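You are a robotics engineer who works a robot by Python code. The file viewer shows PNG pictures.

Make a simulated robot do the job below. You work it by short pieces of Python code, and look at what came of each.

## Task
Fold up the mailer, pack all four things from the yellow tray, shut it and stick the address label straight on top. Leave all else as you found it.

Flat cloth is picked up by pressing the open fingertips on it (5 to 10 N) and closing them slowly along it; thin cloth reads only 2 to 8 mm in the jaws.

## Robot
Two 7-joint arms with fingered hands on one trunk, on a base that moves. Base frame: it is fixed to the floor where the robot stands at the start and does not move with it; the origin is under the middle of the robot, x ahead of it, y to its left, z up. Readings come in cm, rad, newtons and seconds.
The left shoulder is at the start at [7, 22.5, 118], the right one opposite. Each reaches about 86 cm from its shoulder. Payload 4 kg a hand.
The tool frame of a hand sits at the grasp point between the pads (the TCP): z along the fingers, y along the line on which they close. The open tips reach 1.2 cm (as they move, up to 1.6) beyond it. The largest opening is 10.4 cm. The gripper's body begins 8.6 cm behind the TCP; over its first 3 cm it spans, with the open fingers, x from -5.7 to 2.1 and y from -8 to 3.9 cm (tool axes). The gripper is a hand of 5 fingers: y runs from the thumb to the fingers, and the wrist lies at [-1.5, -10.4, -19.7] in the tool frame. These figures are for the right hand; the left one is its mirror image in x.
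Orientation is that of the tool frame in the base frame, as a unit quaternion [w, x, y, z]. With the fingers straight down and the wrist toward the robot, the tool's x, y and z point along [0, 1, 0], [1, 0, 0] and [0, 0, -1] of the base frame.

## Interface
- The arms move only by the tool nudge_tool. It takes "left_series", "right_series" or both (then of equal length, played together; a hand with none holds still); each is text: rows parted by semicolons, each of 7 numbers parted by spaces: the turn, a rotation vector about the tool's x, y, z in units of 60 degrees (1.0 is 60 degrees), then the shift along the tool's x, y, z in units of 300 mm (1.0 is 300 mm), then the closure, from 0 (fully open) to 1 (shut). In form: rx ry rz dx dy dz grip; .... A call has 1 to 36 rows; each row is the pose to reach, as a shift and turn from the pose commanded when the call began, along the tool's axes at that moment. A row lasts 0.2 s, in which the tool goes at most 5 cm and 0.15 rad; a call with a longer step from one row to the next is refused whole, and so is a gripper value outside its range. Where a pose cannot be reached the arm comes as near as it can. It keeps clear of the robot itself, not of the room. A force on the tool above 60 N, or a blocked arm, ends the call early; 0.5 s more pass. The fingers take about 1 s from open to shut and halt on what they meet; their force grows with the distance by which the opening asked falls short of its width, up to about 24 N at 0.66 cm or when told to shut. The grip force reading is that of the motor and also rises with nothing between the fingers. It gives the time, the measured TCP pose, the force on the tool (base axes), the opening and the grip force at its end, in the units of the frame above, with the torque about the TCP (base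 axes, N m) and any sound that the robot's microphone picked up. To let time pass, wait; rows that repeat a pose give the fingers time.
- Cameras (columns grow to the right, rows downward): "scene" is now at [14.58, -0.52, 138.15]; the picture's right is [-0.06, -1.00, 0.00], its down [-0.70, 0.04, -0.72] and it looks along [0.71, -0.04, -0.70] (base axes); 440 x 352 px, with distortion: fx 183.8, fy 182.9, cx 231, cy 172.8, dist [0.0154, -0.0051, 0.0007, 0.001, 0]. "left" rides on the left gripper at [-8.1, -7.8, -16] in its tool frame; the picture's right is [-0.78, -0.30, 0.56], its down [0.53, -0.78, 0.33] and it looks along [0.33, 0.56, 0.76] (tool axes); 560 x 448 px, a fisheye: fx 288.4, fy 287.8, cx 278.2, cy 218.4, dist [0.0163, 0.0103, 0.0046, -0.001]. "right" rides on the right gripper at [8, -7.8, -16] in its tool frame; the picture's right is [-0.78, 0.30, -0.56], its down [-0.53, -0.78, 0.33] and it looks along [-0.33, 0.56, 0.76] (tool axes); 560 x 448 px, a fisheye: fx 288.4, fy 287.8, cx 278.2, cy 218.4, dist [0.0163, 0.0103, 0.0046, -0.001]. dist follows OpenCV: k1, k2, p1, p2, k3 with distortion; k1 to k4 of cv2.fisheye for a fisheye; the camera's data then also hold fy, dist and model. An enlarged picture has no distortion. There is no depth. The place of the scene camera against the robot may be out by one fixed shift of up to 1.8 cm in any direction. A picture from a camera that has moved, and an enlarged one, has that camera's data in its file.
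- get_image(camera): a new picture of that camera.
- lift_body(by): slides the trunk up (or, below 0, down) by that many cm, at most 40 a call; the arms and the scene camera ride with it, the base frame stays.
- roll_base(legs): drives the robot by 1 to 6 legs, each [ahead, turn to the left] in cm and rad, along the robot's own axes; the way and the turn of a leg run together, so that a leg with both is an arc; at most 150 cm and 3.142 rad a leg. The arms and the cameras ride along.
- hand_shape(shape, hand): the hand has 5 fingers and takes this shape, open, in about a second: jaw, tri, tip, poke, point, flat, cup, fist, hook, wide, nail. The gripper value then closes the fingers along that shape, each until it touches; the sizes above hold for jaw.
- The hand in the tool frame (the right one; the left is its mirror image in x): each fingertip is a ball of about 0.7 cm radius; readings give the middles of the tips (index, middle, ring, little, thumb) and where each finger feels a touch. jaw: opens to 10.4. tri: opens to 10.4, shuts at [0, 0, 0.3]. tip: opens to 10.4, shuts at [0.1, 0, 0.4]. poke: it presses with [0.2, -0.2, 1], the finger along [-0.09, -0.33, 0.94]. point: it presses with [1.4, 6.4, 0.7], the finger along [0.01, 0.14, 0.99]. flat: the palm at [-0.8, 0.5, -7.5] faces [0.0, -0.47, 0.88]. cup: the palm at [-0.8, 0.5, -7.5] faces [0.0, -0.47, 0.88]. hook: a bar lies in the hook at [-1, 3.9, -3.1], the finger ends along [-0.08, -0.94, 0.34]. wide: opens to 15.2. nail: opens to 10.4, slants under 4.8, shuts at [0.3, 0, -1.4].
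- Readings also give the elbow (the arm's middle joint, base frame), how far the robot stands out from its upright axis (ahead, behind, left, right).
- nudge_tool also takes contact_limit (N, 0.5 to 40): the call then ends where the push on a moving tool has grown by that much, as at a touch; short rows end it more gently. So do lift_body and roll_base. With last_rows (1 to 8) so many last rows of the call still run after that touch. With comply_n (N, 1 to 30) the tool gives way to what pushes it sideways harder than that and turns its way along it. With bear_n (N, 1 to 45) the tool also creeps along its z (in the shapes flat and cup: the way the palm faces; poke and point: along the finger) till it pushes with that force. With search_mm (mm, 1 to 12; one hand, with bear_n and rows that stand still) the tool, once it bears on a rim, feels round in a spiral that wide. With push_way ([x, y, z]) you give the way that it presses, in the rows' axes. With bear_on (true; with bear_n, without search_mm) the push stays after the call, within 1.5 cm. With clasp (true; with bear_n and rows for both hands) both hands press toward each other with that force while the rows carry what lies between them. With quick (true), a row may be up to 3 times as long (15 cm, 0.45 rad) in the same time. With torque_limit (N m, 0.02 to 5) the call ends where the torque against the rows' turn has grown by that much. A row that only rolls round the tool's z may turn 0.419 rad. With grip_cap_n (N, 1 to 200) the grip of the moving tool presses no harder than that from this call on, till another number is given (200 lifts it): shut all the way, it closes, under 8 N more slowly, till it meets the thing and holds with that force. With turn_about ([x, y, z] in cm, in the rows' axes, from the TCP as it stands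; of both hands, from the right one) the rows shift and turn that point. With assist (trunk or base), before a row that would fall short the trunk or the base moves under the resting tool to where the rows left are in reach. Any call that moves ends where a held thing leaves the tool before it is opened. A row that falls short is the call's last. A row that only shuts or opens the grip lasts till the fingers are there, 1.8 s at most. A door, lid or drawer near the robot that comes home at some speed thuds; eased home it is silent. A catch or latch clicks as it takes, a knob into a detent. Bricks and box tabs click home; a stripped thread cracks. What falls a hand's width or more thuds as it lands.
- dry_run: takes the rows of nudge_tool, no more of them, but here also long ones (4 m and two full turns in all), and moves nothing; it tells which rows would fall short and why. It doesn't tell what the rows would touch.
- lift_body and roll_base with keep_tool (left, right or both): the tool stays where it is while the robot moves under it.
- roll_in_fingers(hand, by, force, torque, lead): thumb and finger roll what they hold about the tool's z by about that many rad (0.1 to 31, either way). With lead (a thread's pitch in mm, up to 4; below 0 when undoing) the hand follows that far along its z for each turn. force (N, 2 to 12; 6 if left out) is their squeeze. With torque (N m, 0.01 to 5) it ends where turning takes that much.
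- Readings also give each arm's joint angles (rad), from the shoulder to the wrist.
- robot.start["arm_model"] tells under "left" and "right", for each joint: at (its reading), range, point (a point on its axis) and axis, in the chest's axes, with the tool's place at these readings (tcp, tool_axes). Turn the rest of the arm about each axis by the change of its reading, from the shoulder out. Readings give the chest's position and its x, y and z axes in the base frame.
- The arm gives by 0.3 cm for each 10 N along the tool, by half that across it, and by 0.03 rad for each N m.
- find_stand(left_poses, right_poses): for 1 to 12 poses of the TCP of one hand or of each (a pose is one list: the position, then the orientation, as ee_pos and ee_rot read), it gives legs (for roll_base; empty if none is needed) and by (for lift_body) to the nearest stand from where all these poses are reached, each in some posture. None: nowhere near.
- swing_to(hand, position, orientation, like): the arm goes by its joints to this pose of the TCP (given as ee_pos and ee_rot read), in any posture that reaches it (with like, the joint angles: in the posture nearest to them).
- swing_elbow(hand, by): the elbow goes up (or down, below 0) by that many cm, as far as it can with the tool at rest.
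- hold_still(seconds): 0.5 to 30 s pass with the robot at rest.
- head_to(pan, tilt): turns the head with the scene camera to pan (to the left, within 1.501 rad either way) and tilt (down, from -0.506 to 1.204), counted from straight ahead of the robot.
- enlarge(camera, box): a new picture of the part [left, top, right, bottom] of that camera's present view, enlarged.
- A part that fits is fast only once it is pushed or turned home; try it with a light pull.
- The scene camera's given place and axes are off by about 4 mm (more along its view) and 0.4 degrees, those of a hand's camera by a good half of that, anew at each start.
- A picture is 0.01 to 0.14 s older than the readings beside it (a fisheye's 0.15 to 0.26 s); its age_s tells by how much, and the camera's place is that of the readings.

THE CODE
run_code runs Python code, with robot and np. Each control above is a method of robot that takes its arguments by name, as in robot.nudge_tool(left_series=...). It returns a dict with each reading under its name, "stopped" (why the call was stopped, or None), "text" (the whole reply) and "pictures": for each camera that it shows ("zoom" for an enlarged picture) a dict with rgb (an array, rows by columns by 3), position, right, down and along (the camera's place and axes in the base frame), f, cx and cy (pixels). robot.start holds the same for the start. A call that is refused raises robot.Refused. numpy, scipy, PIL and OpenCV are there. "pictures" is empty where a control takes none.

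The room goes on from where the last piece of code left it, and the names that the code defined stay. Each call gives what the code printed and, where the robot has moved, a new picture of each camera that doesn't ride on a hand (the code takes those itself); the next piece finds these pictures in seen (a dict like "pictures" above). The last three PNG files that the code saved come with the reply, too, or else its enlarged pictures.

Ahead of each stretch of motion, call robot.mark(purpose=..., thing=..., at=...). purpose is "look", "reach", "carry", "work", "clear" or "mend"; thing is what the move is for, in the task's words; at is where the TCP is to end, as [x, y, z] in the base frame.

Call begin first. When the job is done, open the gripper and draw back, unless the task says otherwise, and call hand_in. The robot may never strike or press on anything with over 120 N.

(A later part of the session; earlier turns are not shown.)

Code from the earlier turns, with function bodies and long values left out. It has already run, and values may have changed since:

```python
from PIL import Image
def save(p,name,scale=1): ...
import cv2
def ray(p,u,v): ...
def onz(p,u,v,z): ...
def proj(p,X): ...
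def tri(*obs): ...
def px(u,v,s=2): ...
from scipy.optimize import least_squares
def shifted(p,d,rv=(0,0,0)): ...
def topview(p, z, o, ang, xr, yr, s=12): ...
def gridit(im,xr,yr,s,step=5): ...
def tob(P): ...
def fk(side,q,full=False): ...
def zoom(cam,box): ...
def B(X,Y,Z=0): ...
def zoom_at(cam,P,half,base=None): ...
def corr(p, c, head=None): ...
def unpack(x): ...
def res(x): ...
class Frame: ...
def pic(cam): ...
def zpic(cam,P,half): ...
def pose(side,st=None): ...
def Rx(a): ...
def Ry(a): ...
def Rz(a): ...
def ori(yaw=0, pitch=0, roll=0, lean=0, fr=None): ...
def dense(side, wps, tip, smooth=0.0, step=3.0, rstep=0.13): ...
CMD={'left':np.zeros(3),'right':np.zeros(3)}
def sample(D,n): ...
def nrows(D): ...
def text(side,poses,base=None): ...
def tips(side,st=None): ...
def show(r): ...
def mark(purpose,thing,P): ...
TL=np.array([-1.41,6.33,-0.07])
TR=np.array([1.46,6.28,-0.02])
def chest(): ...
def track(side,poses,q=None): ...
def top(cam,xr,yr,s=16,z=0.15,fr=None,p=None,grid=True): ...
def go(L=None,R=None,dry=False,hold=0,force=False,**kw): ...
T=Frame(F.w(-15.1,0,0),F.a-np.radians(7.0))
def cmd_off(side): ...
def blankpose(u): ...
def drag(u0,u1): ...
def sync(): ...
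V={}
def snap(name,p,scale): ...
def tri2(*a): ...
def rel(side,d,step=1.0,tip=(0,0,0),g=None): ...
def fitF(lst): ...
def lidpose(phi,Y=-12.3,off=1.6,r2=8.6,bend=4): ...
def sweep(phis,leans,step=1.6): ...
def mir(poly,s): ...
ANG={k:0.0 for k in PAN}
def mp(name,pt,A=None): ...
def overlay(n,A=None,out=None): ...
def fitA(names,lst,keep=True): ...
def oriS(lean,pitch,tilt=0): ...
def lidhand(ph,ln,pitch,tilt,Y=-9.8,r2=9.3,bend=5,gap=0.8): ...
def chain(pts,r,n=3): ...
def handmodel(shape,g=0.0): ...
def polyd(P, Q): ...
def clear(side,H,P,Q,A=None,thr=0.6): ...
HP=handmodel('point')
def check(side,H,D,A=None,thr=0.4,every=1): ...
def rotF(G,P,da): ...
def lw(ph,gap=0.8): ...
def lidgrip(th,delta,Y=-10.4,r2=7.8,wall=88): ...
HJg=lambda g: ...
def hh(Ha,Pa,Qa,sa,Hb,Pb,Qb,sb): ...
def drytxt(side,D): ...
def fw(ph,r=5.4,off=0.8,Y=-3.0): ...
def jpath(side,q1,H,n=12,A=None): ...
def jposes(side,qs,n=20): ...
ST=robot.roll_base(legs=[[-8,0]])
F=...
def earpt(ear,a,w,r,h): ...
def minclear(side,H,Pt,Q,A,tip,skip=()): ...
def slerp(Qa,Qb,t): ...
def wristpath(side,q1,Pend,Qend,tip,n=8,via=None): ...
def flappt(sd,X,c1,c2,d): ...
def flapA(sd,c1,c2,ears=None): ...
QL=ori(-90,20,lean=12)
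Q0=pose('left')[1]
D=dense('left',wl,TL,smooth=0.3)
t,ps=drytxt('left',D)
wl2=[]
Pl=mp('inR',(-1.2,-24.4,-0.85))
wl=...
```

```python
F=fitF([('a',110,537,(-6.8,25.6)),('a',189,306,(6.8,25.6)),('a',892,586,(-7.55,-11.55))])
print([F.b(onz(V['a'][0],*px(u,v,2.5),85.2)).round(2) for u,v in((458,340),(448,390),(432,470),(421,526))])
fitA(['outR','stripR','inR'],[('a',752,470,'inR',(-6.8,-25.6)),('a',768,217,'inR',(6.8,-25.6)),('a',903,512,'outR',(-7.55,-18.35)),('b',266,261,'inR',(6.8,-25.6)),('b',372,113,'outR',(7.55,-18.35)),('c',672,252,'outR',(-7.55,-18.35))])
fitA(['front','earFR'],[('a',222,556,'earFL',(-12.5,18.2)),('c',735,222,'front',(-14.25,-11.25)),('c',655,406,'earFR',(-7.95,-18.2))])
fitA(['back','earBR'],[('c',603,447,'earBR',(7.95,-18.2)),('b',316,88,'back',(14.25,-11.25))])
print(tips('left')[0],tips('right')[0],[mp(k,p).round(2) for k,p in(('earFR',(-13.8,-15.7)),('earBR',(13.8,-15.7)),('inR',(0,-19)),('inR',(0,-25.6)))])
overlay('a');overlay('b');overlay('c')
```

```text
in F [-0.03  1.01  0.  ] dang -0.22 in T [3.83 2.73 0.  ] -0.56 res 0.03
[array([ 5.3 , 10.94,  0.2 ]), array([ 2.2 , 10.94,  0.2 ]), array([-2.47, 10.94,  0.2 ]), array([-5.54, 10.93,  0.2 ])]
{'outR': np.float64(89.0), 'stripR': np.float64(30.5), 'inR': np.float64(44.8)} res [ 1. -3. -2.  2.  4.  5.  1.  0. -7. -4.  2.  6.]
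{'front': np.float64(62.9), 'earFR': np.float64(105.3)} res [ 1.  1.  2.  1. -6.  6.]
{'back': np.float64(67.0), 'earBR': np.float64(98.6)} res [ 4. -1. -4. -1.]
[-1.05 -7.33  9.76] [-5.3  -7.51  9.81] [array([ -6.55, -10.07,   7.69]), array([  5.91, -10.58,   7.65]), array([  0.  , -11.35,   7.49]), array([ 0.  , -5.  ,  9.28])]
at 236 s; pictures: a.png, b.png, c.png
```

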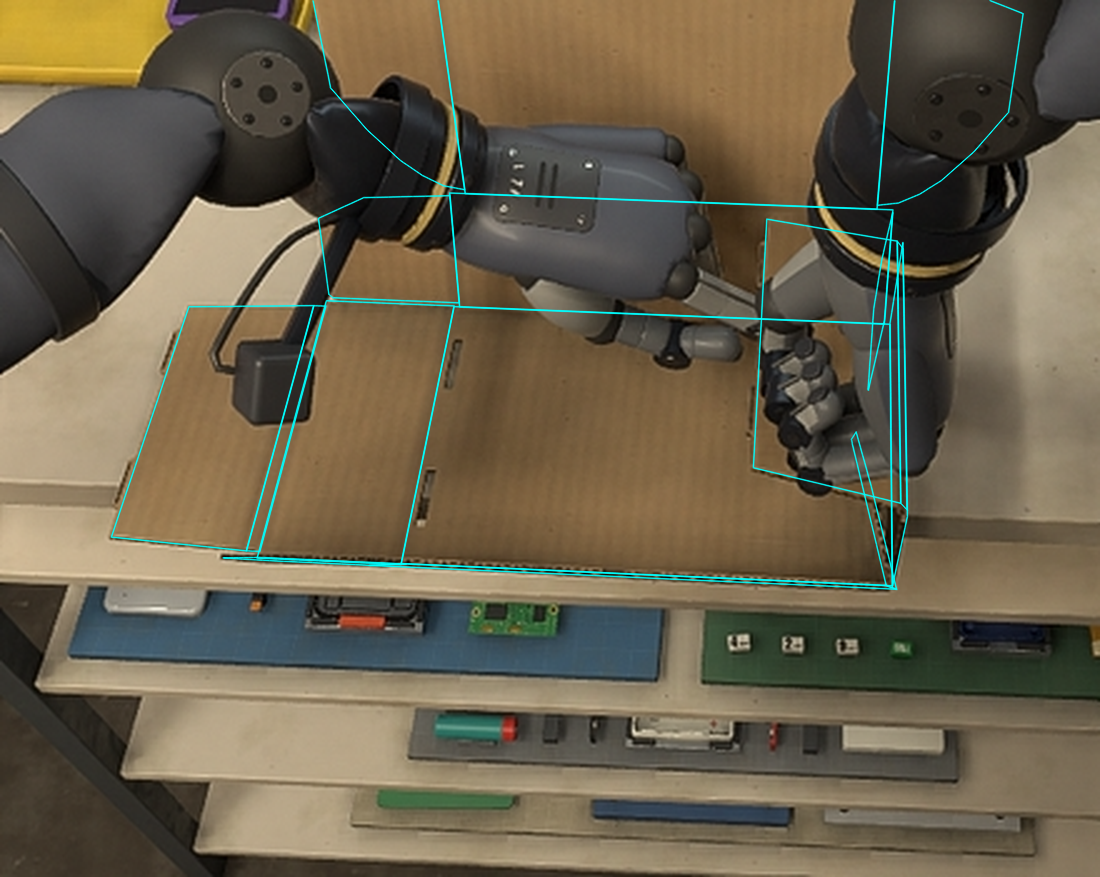

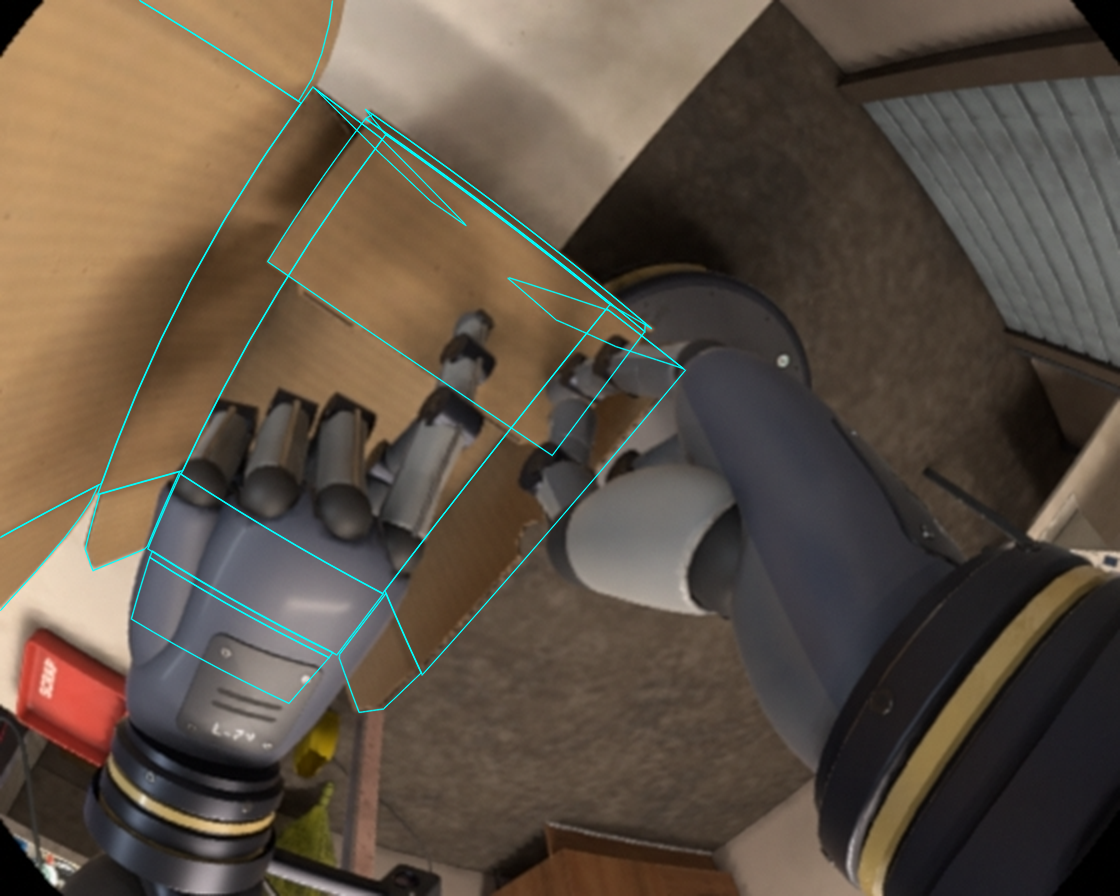

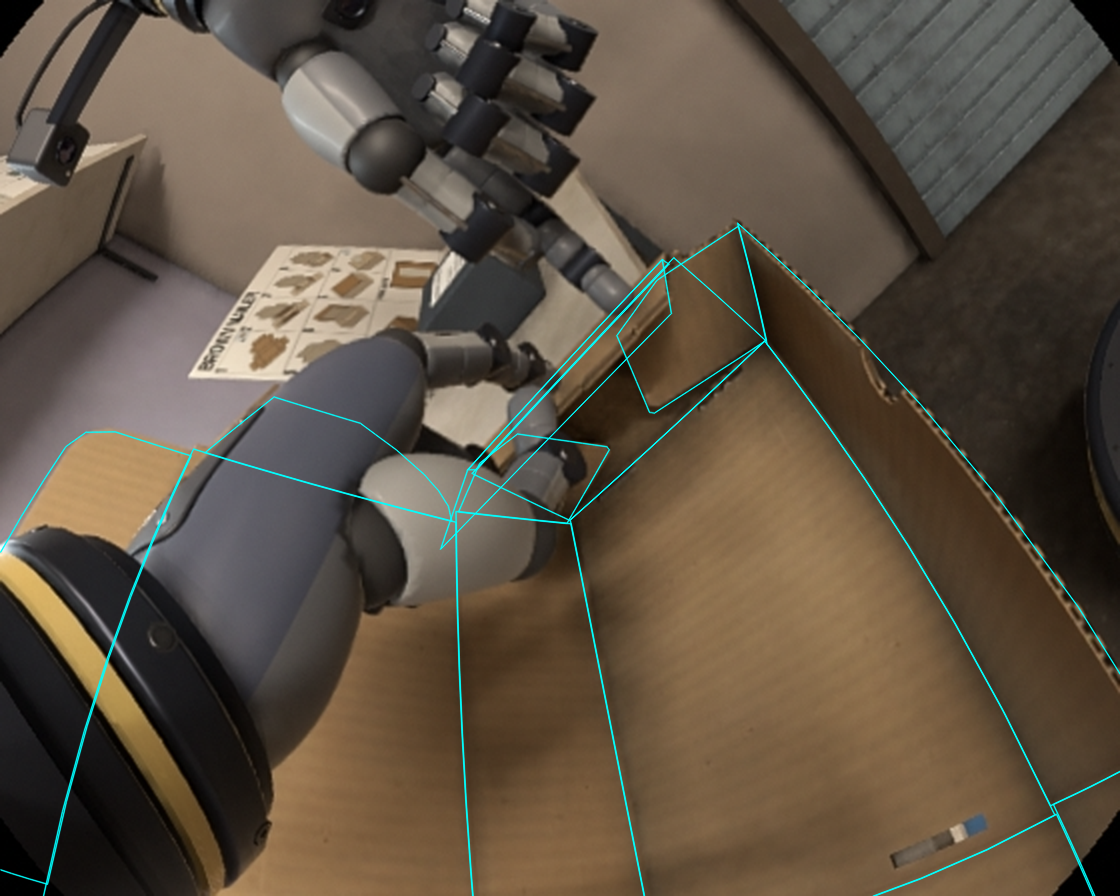

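```python
def wallpt(wall,w,Y,h):
    A=dict(ANG); A[wall]=w; sx=-1 if wall=='front' else 1
    return mp(wall,(sx*(7.5+h),Y,-0.85),A),A
Q0=pose('right')[1]; Q4=ori(-98,-68,lean=10)
wa=[(F.w(-5.8,-7.9,11.0),Q0,0,1.5),(F.w(-9.5,-9.5,10.8),slerp(Q0,Q4,.5),0,2.5),(F.w(-12.2,-9.9,7.5),Q4,0,2.5),(F.w(-11.8,-9.8,4.6),Q4,0,2)]
D=dense('right',wa,TR,smooth=0.3); check('right',HP,D,thr=0.7)
wb=[]
for w in(64,72,80,89):
    Pe,Ae=wallpt('front',w,-9.8,5.3-0.3*(w-64)/25); wb.append((F.w(Pe),Q4,0,0.8)); print(w,Pe.round(1),minclear('right',HP,Pe,Q4,Ae,TR,[('idx','front'),('idx','earFR')]))
t,ps=drytxt('right',dense('right',wa+wb,TR,smooth=0.3)); print(t,len(ps)); print(min(hh(HP,*pose('left'),'left',HP,P,Q,'right') for P,Q,g in ps))
```

```text
row 5 [('idx', 'front', 0.6)]
64 [-10.6  -9.8   4.5] ('thumb', 'front', 1.5)
72 [-9.9 -9.8  4.8] ('thumb', 'front', 1.5)
80 [-9.2 -9.8  5. ] ('idx', 'outR', 1.2)
89 [-8.4 -9.8  5.1] ('idx', 'outR', 0.4)
every row is in reach 11
(2.4, 'idx', 'thumb')
at 236 s; pictures: scene
```

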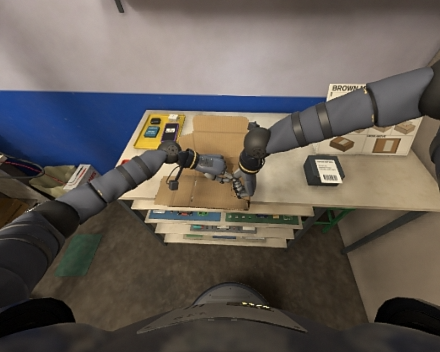

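```python
mark('reach','mailer: front wall',F.w(-11.8,-9.8,4.6)-Q4@TR)
r=go(R=dense('right',wa,TR,smooth=0.3))
snap('a',zpic('scene',F.w(0,-2,4),52),2.5); snap('b',pic('right'),2); snap('c',pic('left'),2)
overlay('a');overlay('b');overlay('c')
```

```text
t 238.3 stopped: None
  left tcp [ 0.75 -1.3   8.31] idx [-0.99 -7.12  9.71] thumb [-1.81 -3.47 11.39] F [-0.61 -0.88  1.3 ] w 9.64 gf 0.0 q [0.775, 0.552, -1.063, 1.47, 1.696, -0.881, -1.292] elb [-25.31  33.39  26.92]
  right tcp [-13.81  -7.15  10.24] idx [-11.91  -9.6    4.66] thumb [-12.27 -10.97   8.72] F [-0.54  0.33  0.7 ] w 9.58 gf 0.0 q [1.279, 0.794, -2.051, 2.229, -2.609, 0.7, 0.433] elb [-19.21 -49.67  39.01]
  * left_touch : [[-1.47, 5.84, 0.4], None, None, None, None]
  * right joints allow a turn about the tool's z of : [0.524, -0.175]
at 238 s; pictures: scene, a.png, b.png, c.png
```

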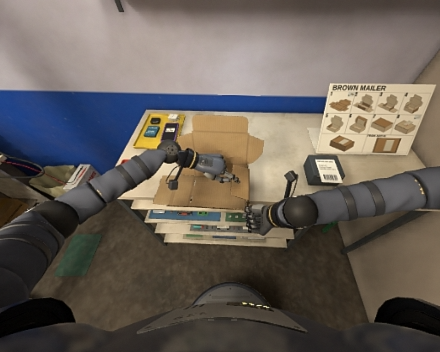

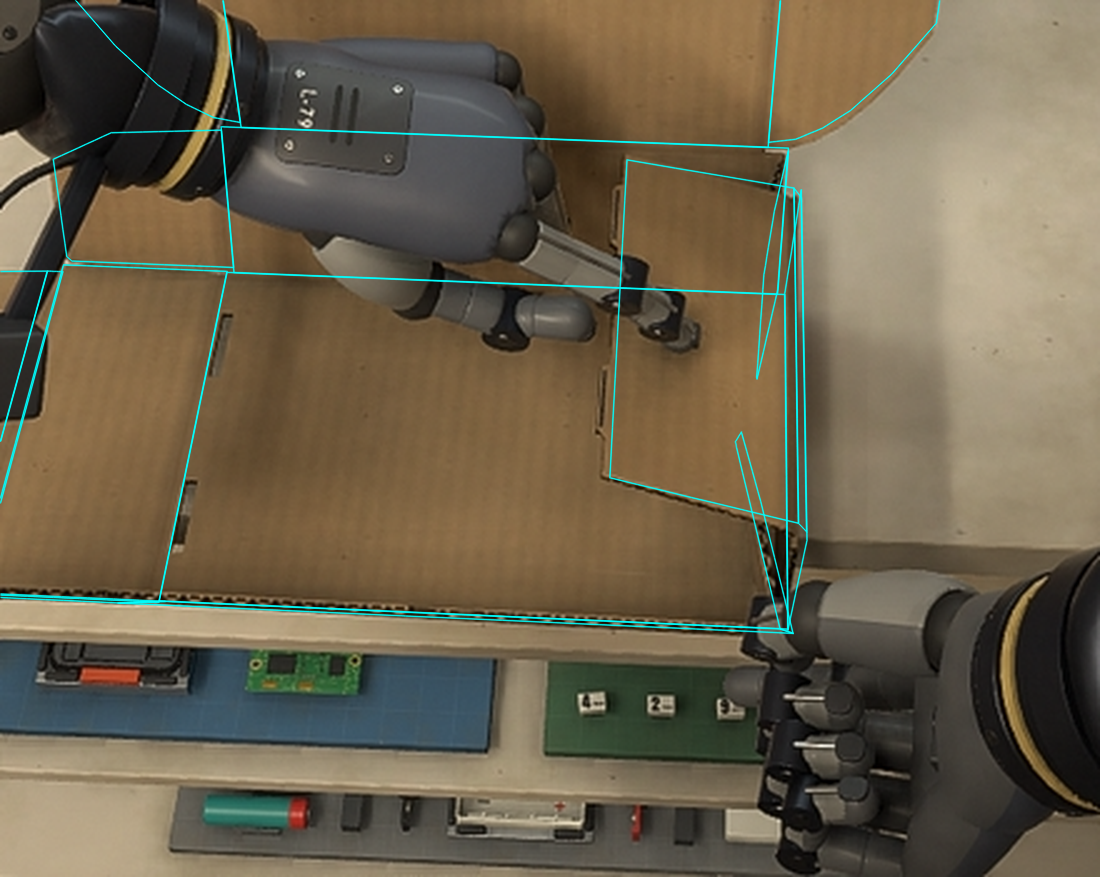

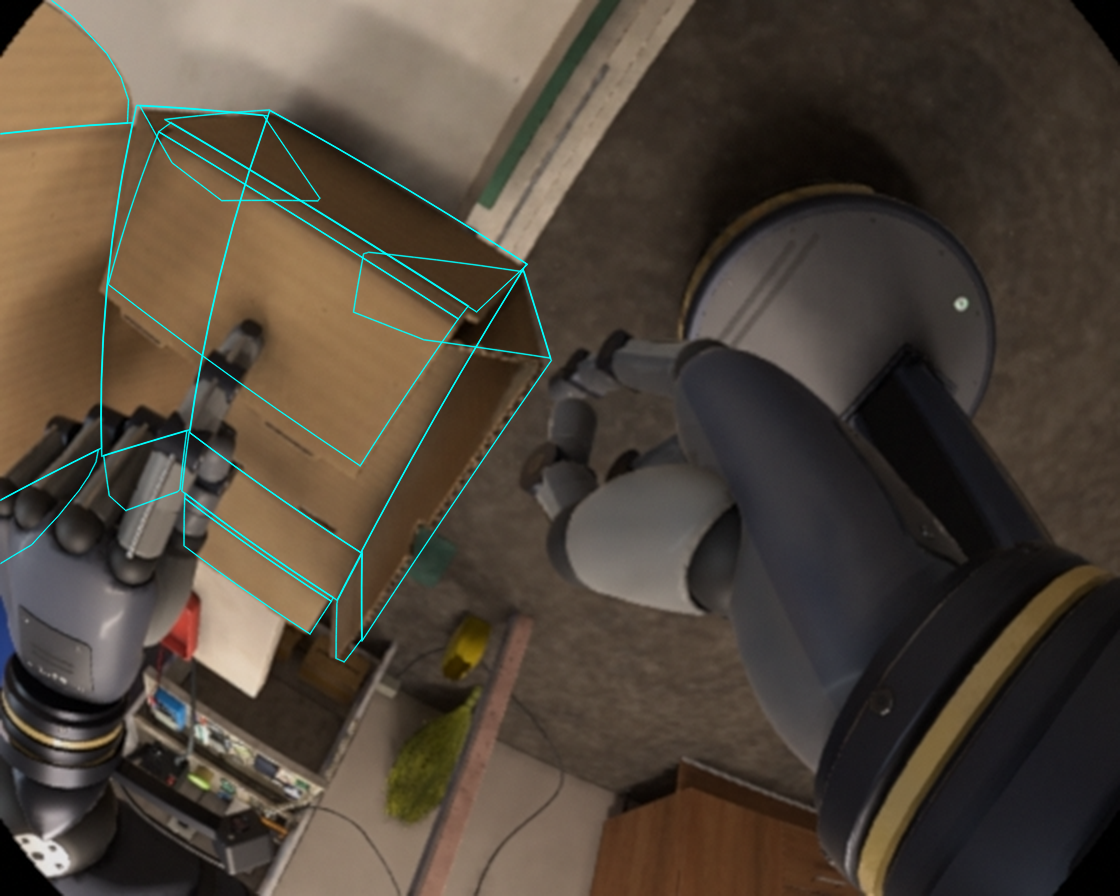

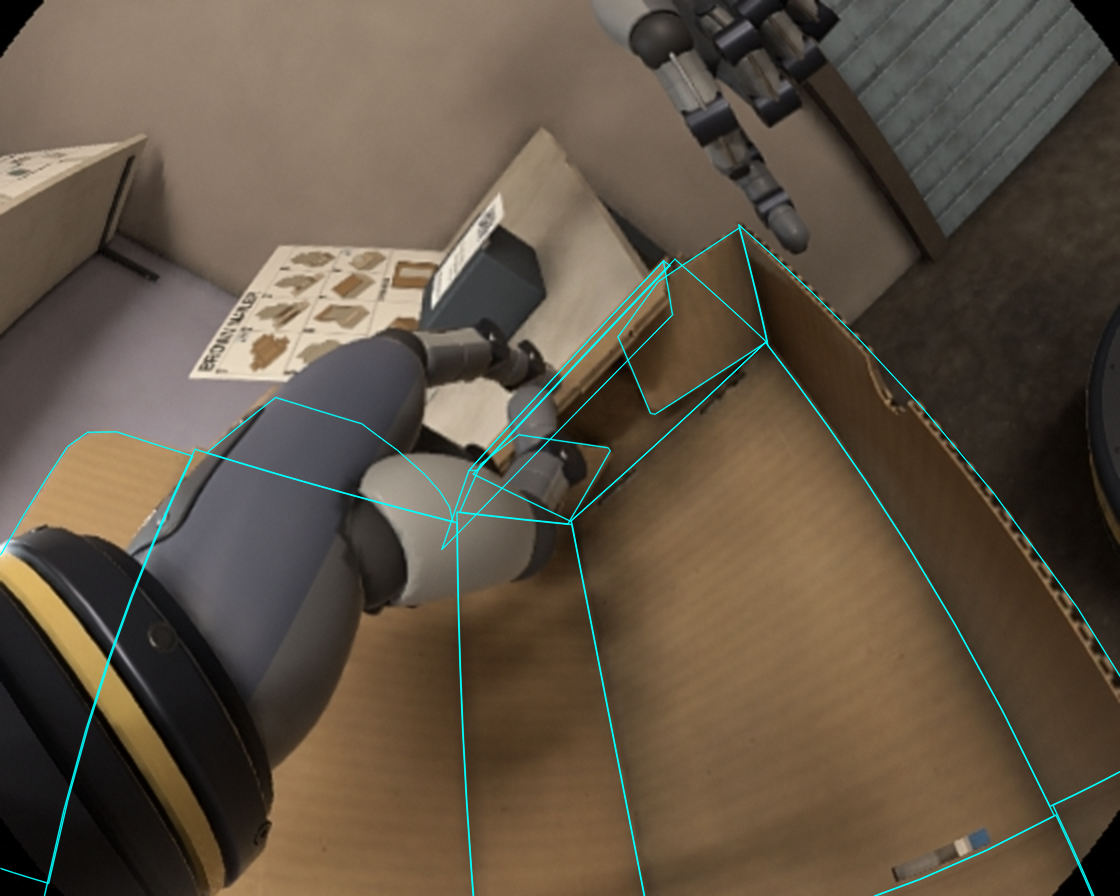

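```python
mark('work','mailer: front wall',wb[-1][0]-Q4@TR)
r=go(R=dense('right',wb,TR),hold=2)
ANG.update(front=88,earFR=90)
snap('a',zpic('scene',F.w(0,-4,4),45),2.5); snap('b',pic('right'),2); snap('c',pic('left'),2)
overlay('a');overlay('b');overlay('c')
```

```text
t 240.5 stopped: None
  left tcp [ 0.78 -1.27  8.31] idx [-0.96 -7.09  9.71] thumb [-1.77 -3.44 11.39] F [ 1.29 -0.19  1.8 ] w 9.64 gf 0.0 q [0.775, 0.552, -1.061, 1.47, 1.696, -0.881, -1.29] elb [-25.31  33.39  26.92]
  right tcp [-10.53  -7.09  10.45] idx [-8.49 -9.64  4.98] thumb [ -9.   -10.91   8.96] F [-1.04 -0.07 -0.7 ] w 9.58 gf 0.0 q [1.339, 0.773, -2.056, 2.154, -2.494, 0.646, 0.36] elb [-18.08 -49.05  40.29]
  * left_mean force : [1.1, -0.13, 1.49]
  * left_touch : [[-1.47, 5.81, 0.46], None, None, None, None]
  * right_mean force : [-1.35, 0.36, -0.87]
  * right_touch : [[2.05, 6.17, 0.1], None, None, None, None]
  * right joints allow a turn about the tool's z of : [5.411, -0.349]
at 241 s; pictures: scene, a.png, b.png, c.png
```

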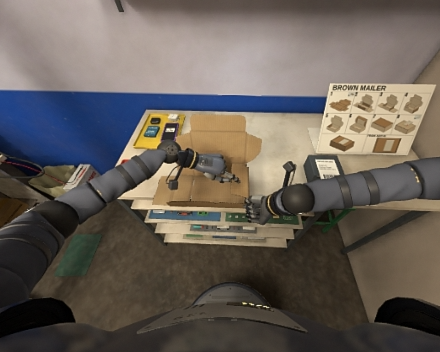

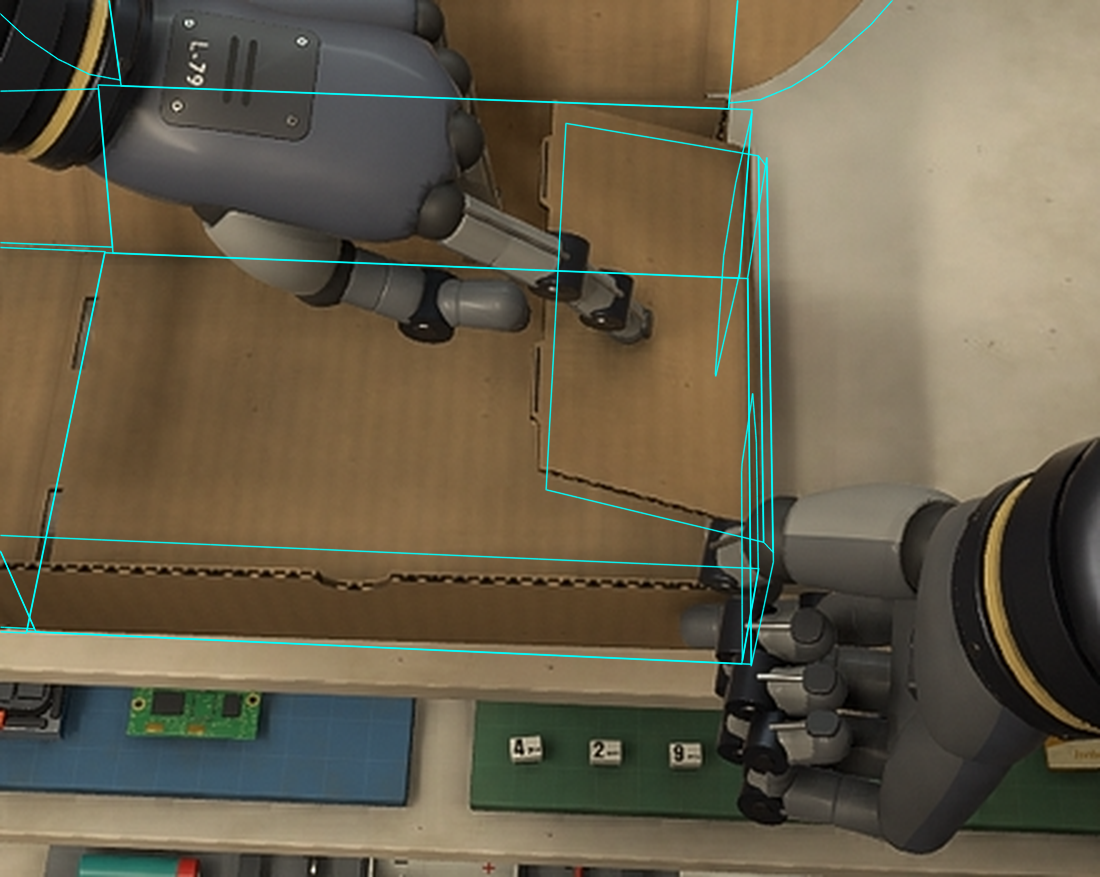

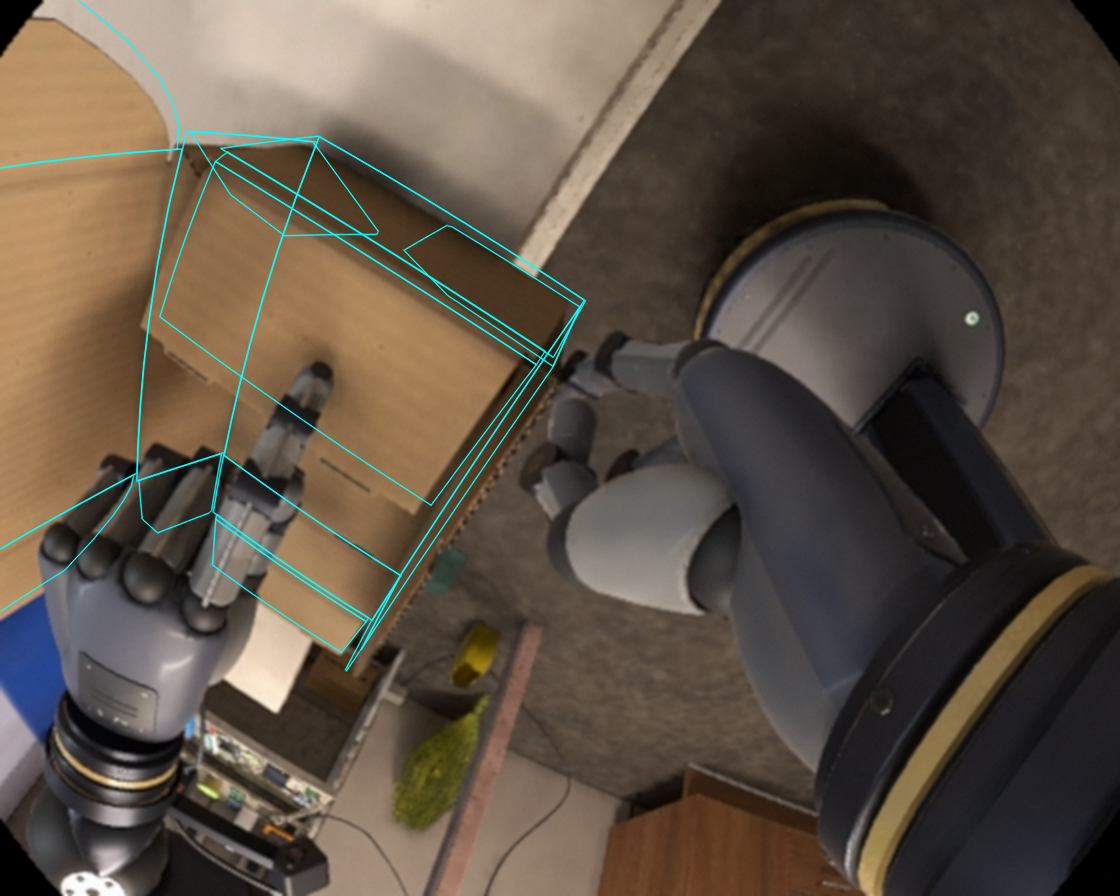

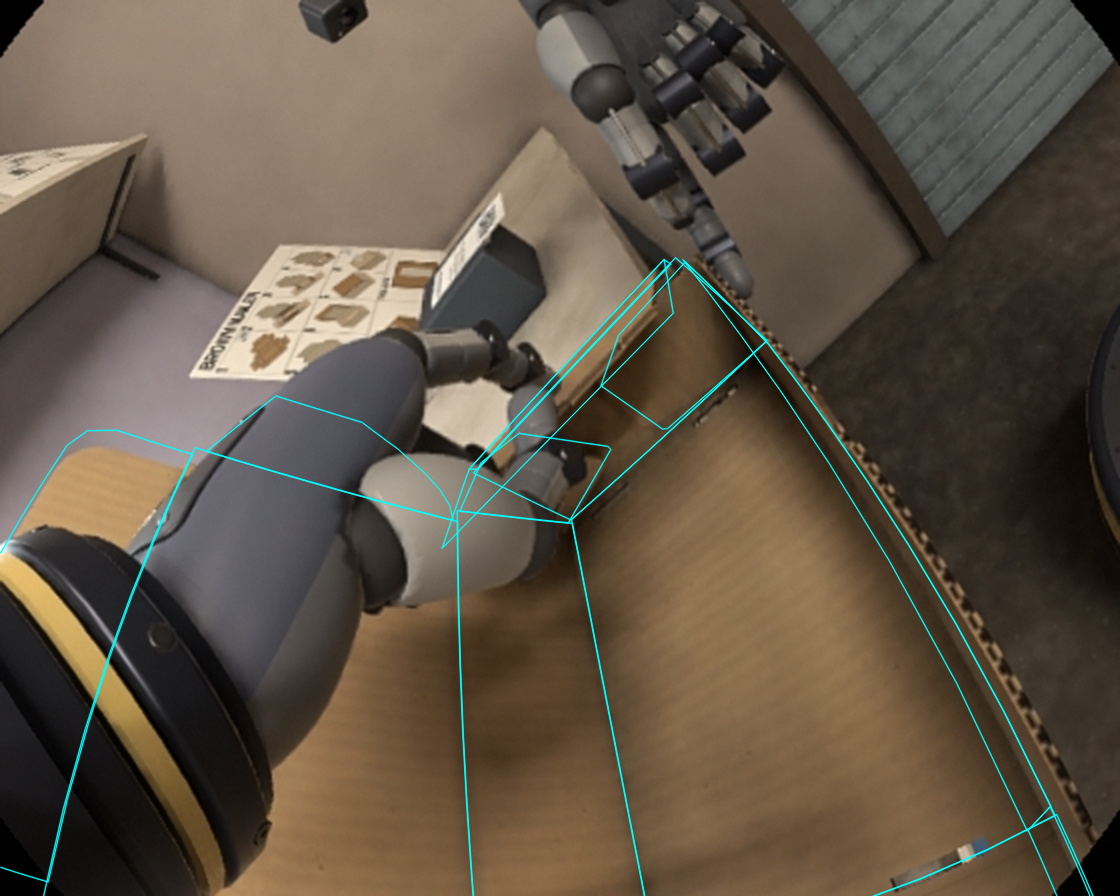

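```python
def fitAll(names,lst,keep=True):
    global F
    def mk(x): return Frame(F.w(x[0],x[1],0),F.a+np.radians(x[2]))
    def f(x):
        G=mk(x); A=dict(ANG); A.update(zip(names,x[3:]))
        return np.concatenate([(proj(V[n][0],G.w(mp(k,pt,A)))[0]+.5)*V[n][1]-.5-[u,v] for n,u,v,k,pt in lst]+[(x[3:]-x0[3:])*0.05])
    x0=np.array([0,0,0]+[ANG[k] for k in names],float); s=least_squares(f,x0)
    G=mk(s.x); print('shift',s.x[:3].round(2),'T',T.b(G.c).round(2),round(np.degrees(G.a-T.a),2),{k:round(float(v),1) for k,v in zip(names,s.x[3:])},'res',s.fun[:2*len(lst)].round(0))
    if keep: ANG.update(zip(names,s.x[3:])); F=G
_ov=overlay
def overlay(n,A=None,out=None):
    _ov(n,A,out); p,s=V[n]; im=np.array(Image.open((out or n)+'.png'))
    for sx in(-1,1):
        for sy in(-1,1):
            uv=(proj(p,F.w(np.array([[sx*2.3,sy*10.93,.2],[sx*5.4,sy*10.93,.2]])))+.5)*s-.5
            for u in uv:
                if np.abs(u).max()<5000: cv2.circle(im,(int(u[0]*8),int(u[1]*8)),16,(255,0,255),1,cv2.LINE_AA,3)
    Image.fromarray(im).save((out or n)+'.png')
snap('a',zpic('scene',F.w(0,7,3),66),2.5); snap('c',zpic('left',F.w(-4,-9,4),70),2); snap('b',zpic('right',F.w(0,-9,6),130),2)
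overlay('a');overlay('b');overlay('c')
```

```text
at 241 s; pictures: a.png, b.png, c.png
```

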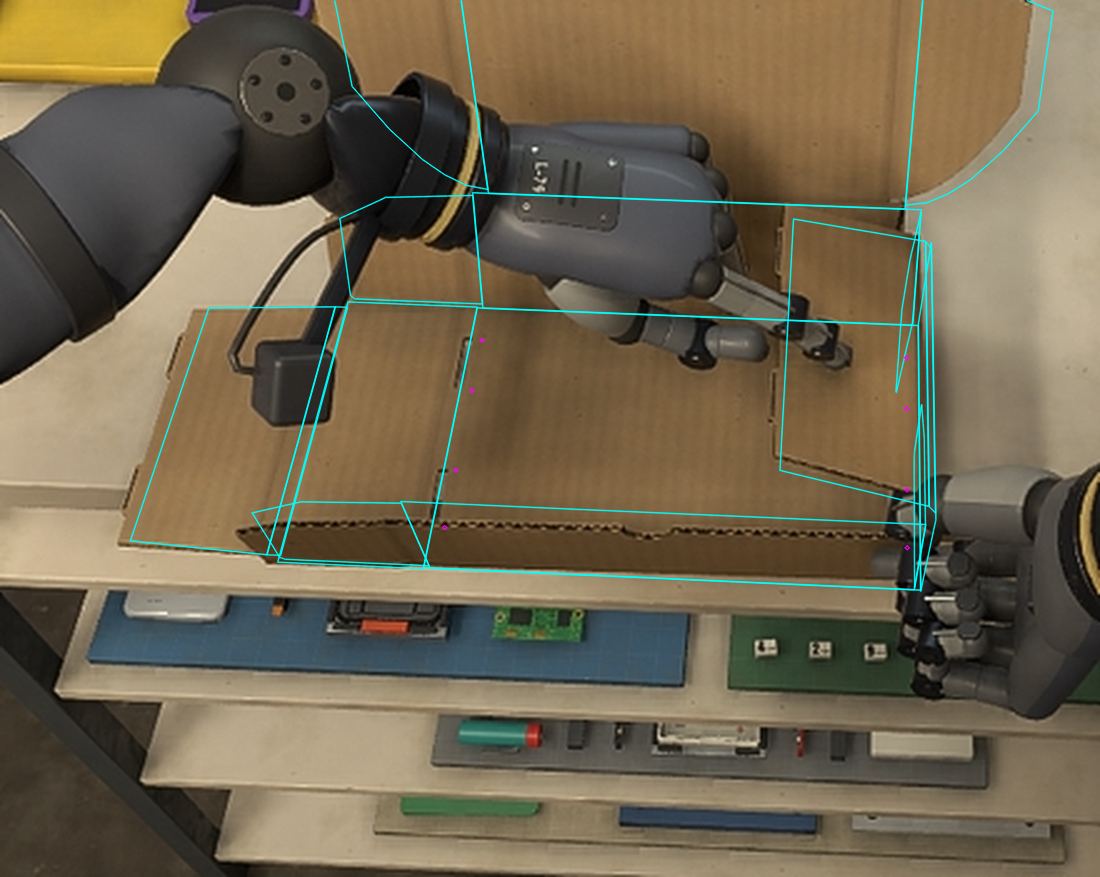

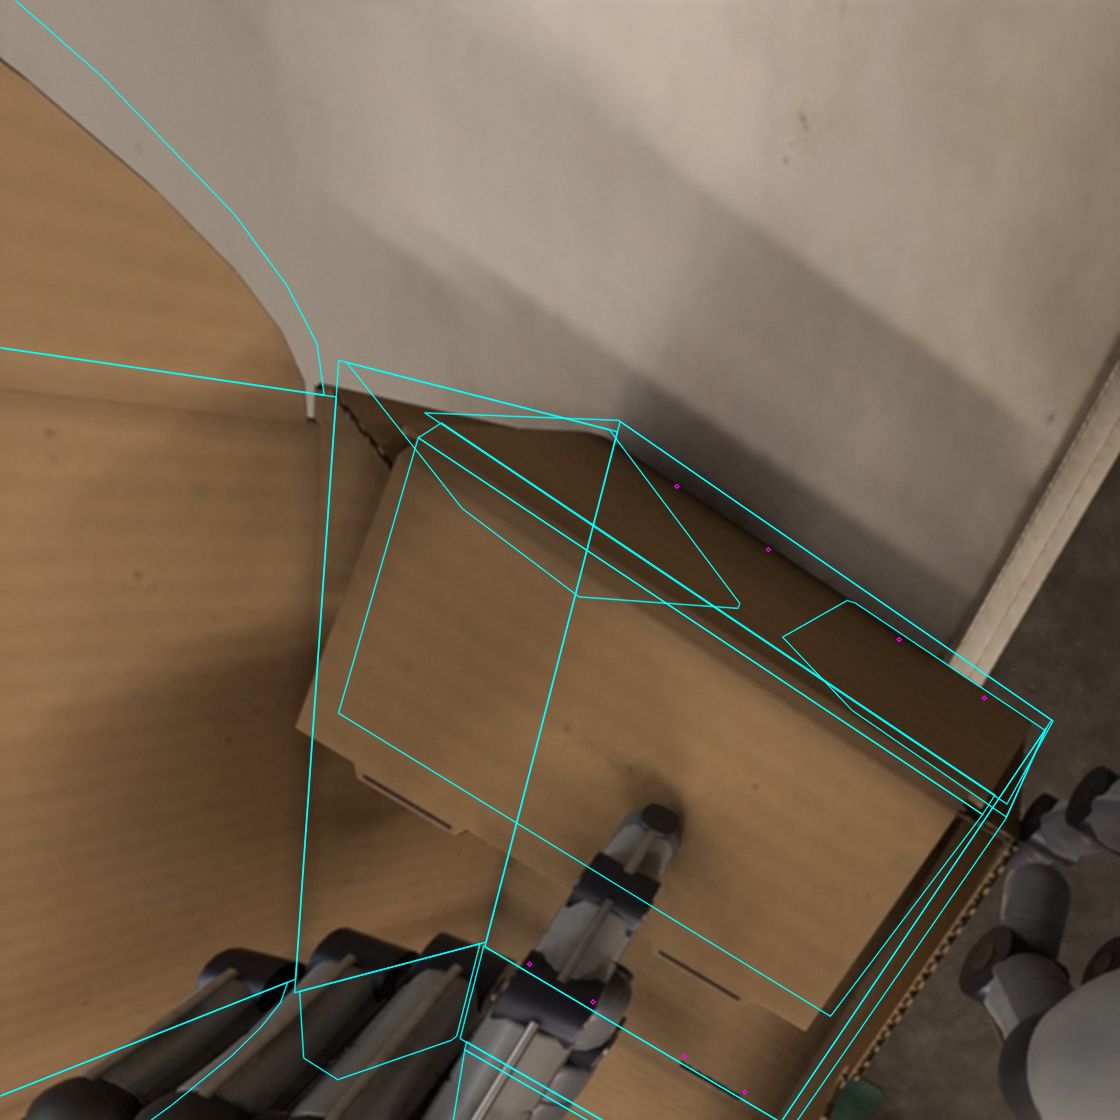

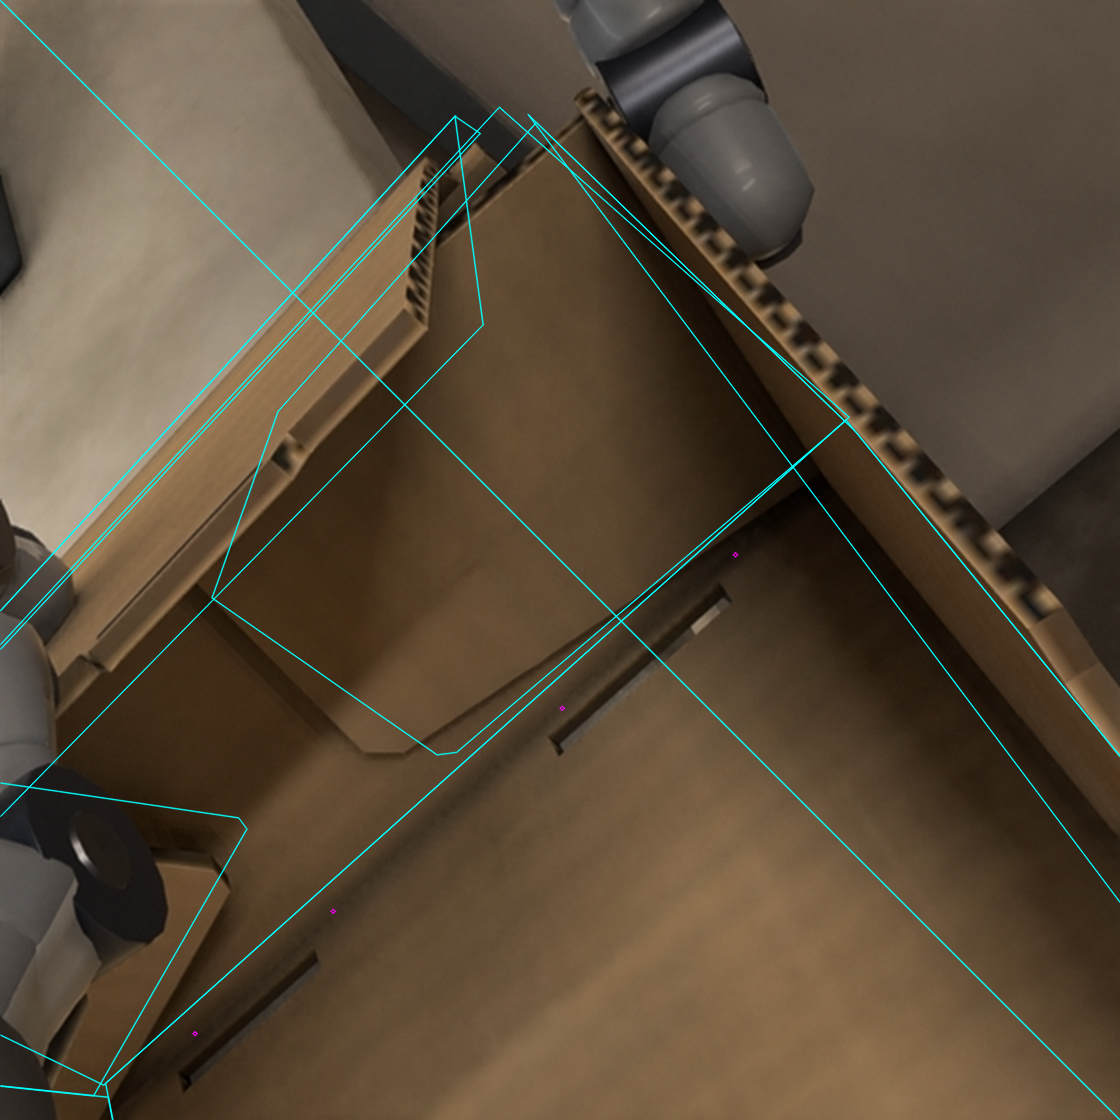

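```python
ANG.update(front=80)
fitAll(['front','earFR','back','earBR','outR','stripR','inR','lid'],[
('a',119,544,'inL',(-6.8,25.6)),('a',193,310,'inL',(6.8,25.6)),('a',236,532,'earFL',(-12.5,18.2)),('a',466,338,'floor',(5.4,10.93)),('a',444,470,'floor',(-2.3,10.93)),
('a',776,457,'inR',(-6.8,-25.6)),('a',786,205,'inR',(6.8,-25.6)),('a',1030,3,'dustR',(25.8,-16.3)),
('b',296,726,'inR',(6.8,-25.6)),('b',806,1030,'inR',(-6.8,-25.6)),('b',319,386,'back',(14.25,-11.25)),('b',957,815,'inR',(-7.2,-19)),('b',397,456,'inR',(7.2,-19)),('b',1018,840,'front',(-14.25,-11.25)),('b',985,803,'outR',(-7.55,-18.35)),
('c',725,593,'floor',(-5.4,-10.93)),('c',556,746,'floor',(-2.3,-10.93)),('c',317,961,'floor',(2.3,-10.93)),('c',184,1082,'floor',(5.4,-10.93)),('c',366,752,'earFR',(-7.95,-18.2)),('c',585,95,'front',(-14.25,-11.25)),('c',420,318,'inR',(-6.8,-25.6)),('c',215,860,'earBR',(7.95,-18.2)),('c',478,148,'outR',(-7.55,-18.35))])
print(tips('left')[0],tips('right')[0],[mp(k,p).round(2) for k,p in(('earFR',(-13.8,-15.7)),('earBR',(13.8,-15.7)),('inR',(0,-19)),('inR',(0,-25.6)))])
overlay('b');overlay('c')
```

```text
shift [0.2  0.55 1.28] T [4.04 3.27 0.  ] 0.72 {'front': 79.0, 'earFR': 88.2, 'back': 66.2, 'earBR': 97.9, 'outR': 88.1, 'stripR': 40.8, 'inR': 29.3, 'lid': 12.6} res [ 0.  3.  0.  3.  2.  1.  3.  3.  2.  1.  0. -1. -2. -0.  3. -1.  5.  2.  1. -3. -4. -5.  2. -1.  0. -0.  1.  1. -0. -3. -1.  5. -3.  7.  8. -2.  3.
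  2. 12. -4. -1. -4. -6.  4.  3. -1.  2.  3.]
[-1.32 -7.61  9.71] [-8.92 -9.99  4.98] [array([ -4.33, -11.39,   7.16]), array([  6.01, -10.64,   7.67]), array([  0.  , -11.37,   7.43]), array([ 0.  , -5.24,  9.89])]
at 241 s; pictures: b.png, c.png
```

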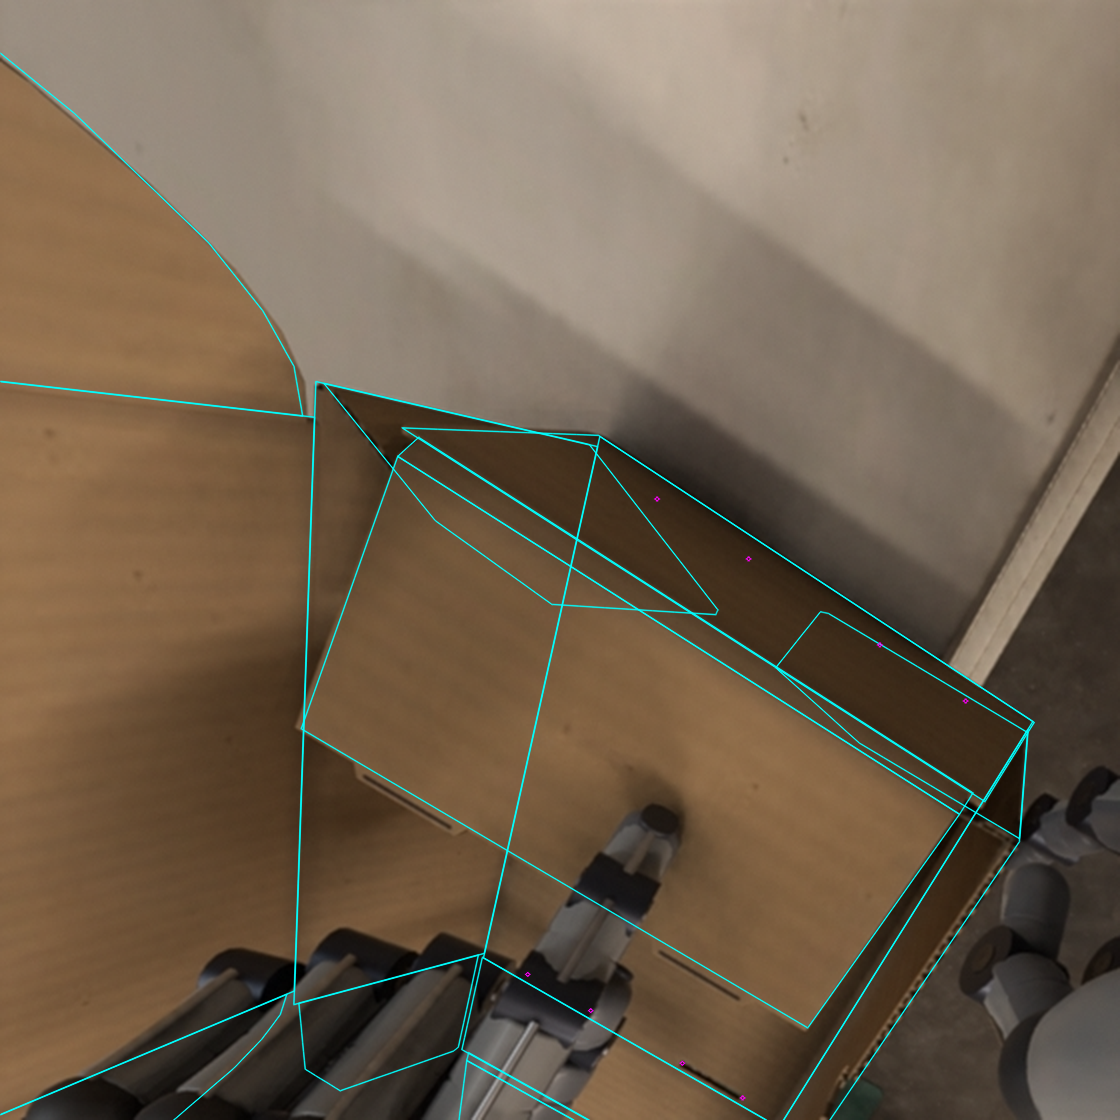

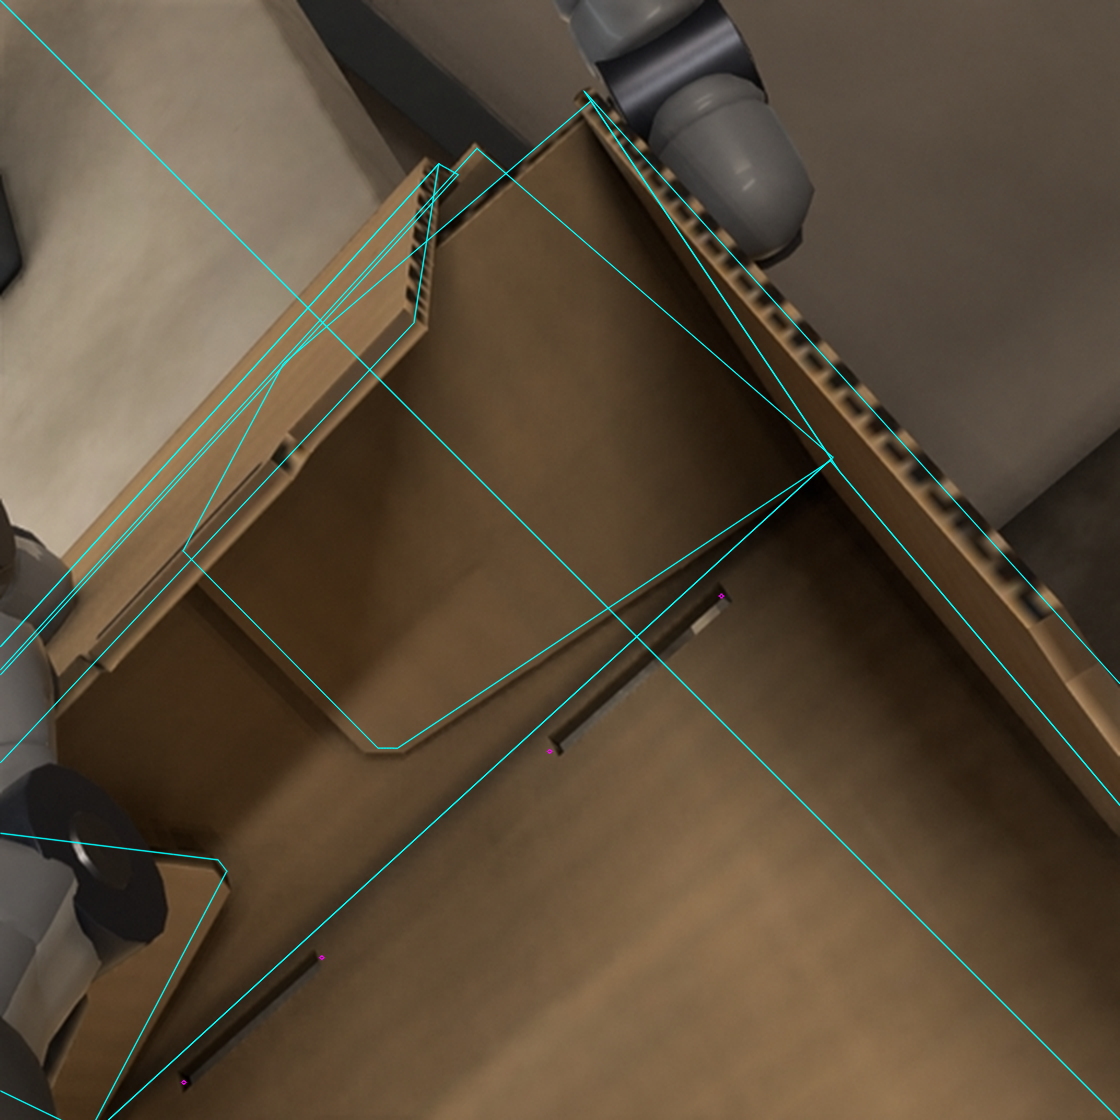

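```python
sync(); print(CMD)
r=go(R=rel('right',[1.15,0.3,0.1],0.5),hold=2)
ANG.update(front=88)
snap('a',zpic('scene',F.w(0,7,3),66),2.5); snap('c',zpic('left',F.w(-4,-9,4),70),2); snap('b',zpic('right',F.w(0,-9,6),130),2)
overlay('a');overlay('b');overlay('c')
```

```text
{'left': array([0., 0., 0.]), 'right': array([-0.06, -0.28,  0.09])}
t 242.0 stopped: None
  left tcp [ 0.53 -1.82  8.29] idx [-1.44 -7.86  9.74] thumb [-2.08 -3.93 11.37] F [0.53 0.07 1.4 ] w 0.0 gf 0.2 q [0.775, 0.552, -1.063, 1.47, 1.696, -0.881, -1.29] elb [-24.77  33.41  26.92]
  right tcp [-9.97 -7.19 10.52] idx [-7.95 -9.85  5.01] thumb [ -8.52 -11.05   9.03] F [-0.9  -0.29  0.5 ] w 0.0 gf 0.0 q [1.356, 0.757, -2.056, 2.122, -2.452, 0.628, 0.335] elb [-18.93 -48.95  40.71]
  * left_mean force : [0.67, -0.15, 1.4]
  * left_touch : [[-1.6, 5.96, 0.33], None, None, None, None]
  * right_mean force : [-0.97, -0.66, -0.25]
  * right_touch : [[1.96, 6.28, 0.16], None, None, None, None]
  * right joints allow a turn about the tool's z of : [0.349, -0.349]
at 242 s; pictures: scene, a.png, b.png, c.png
```

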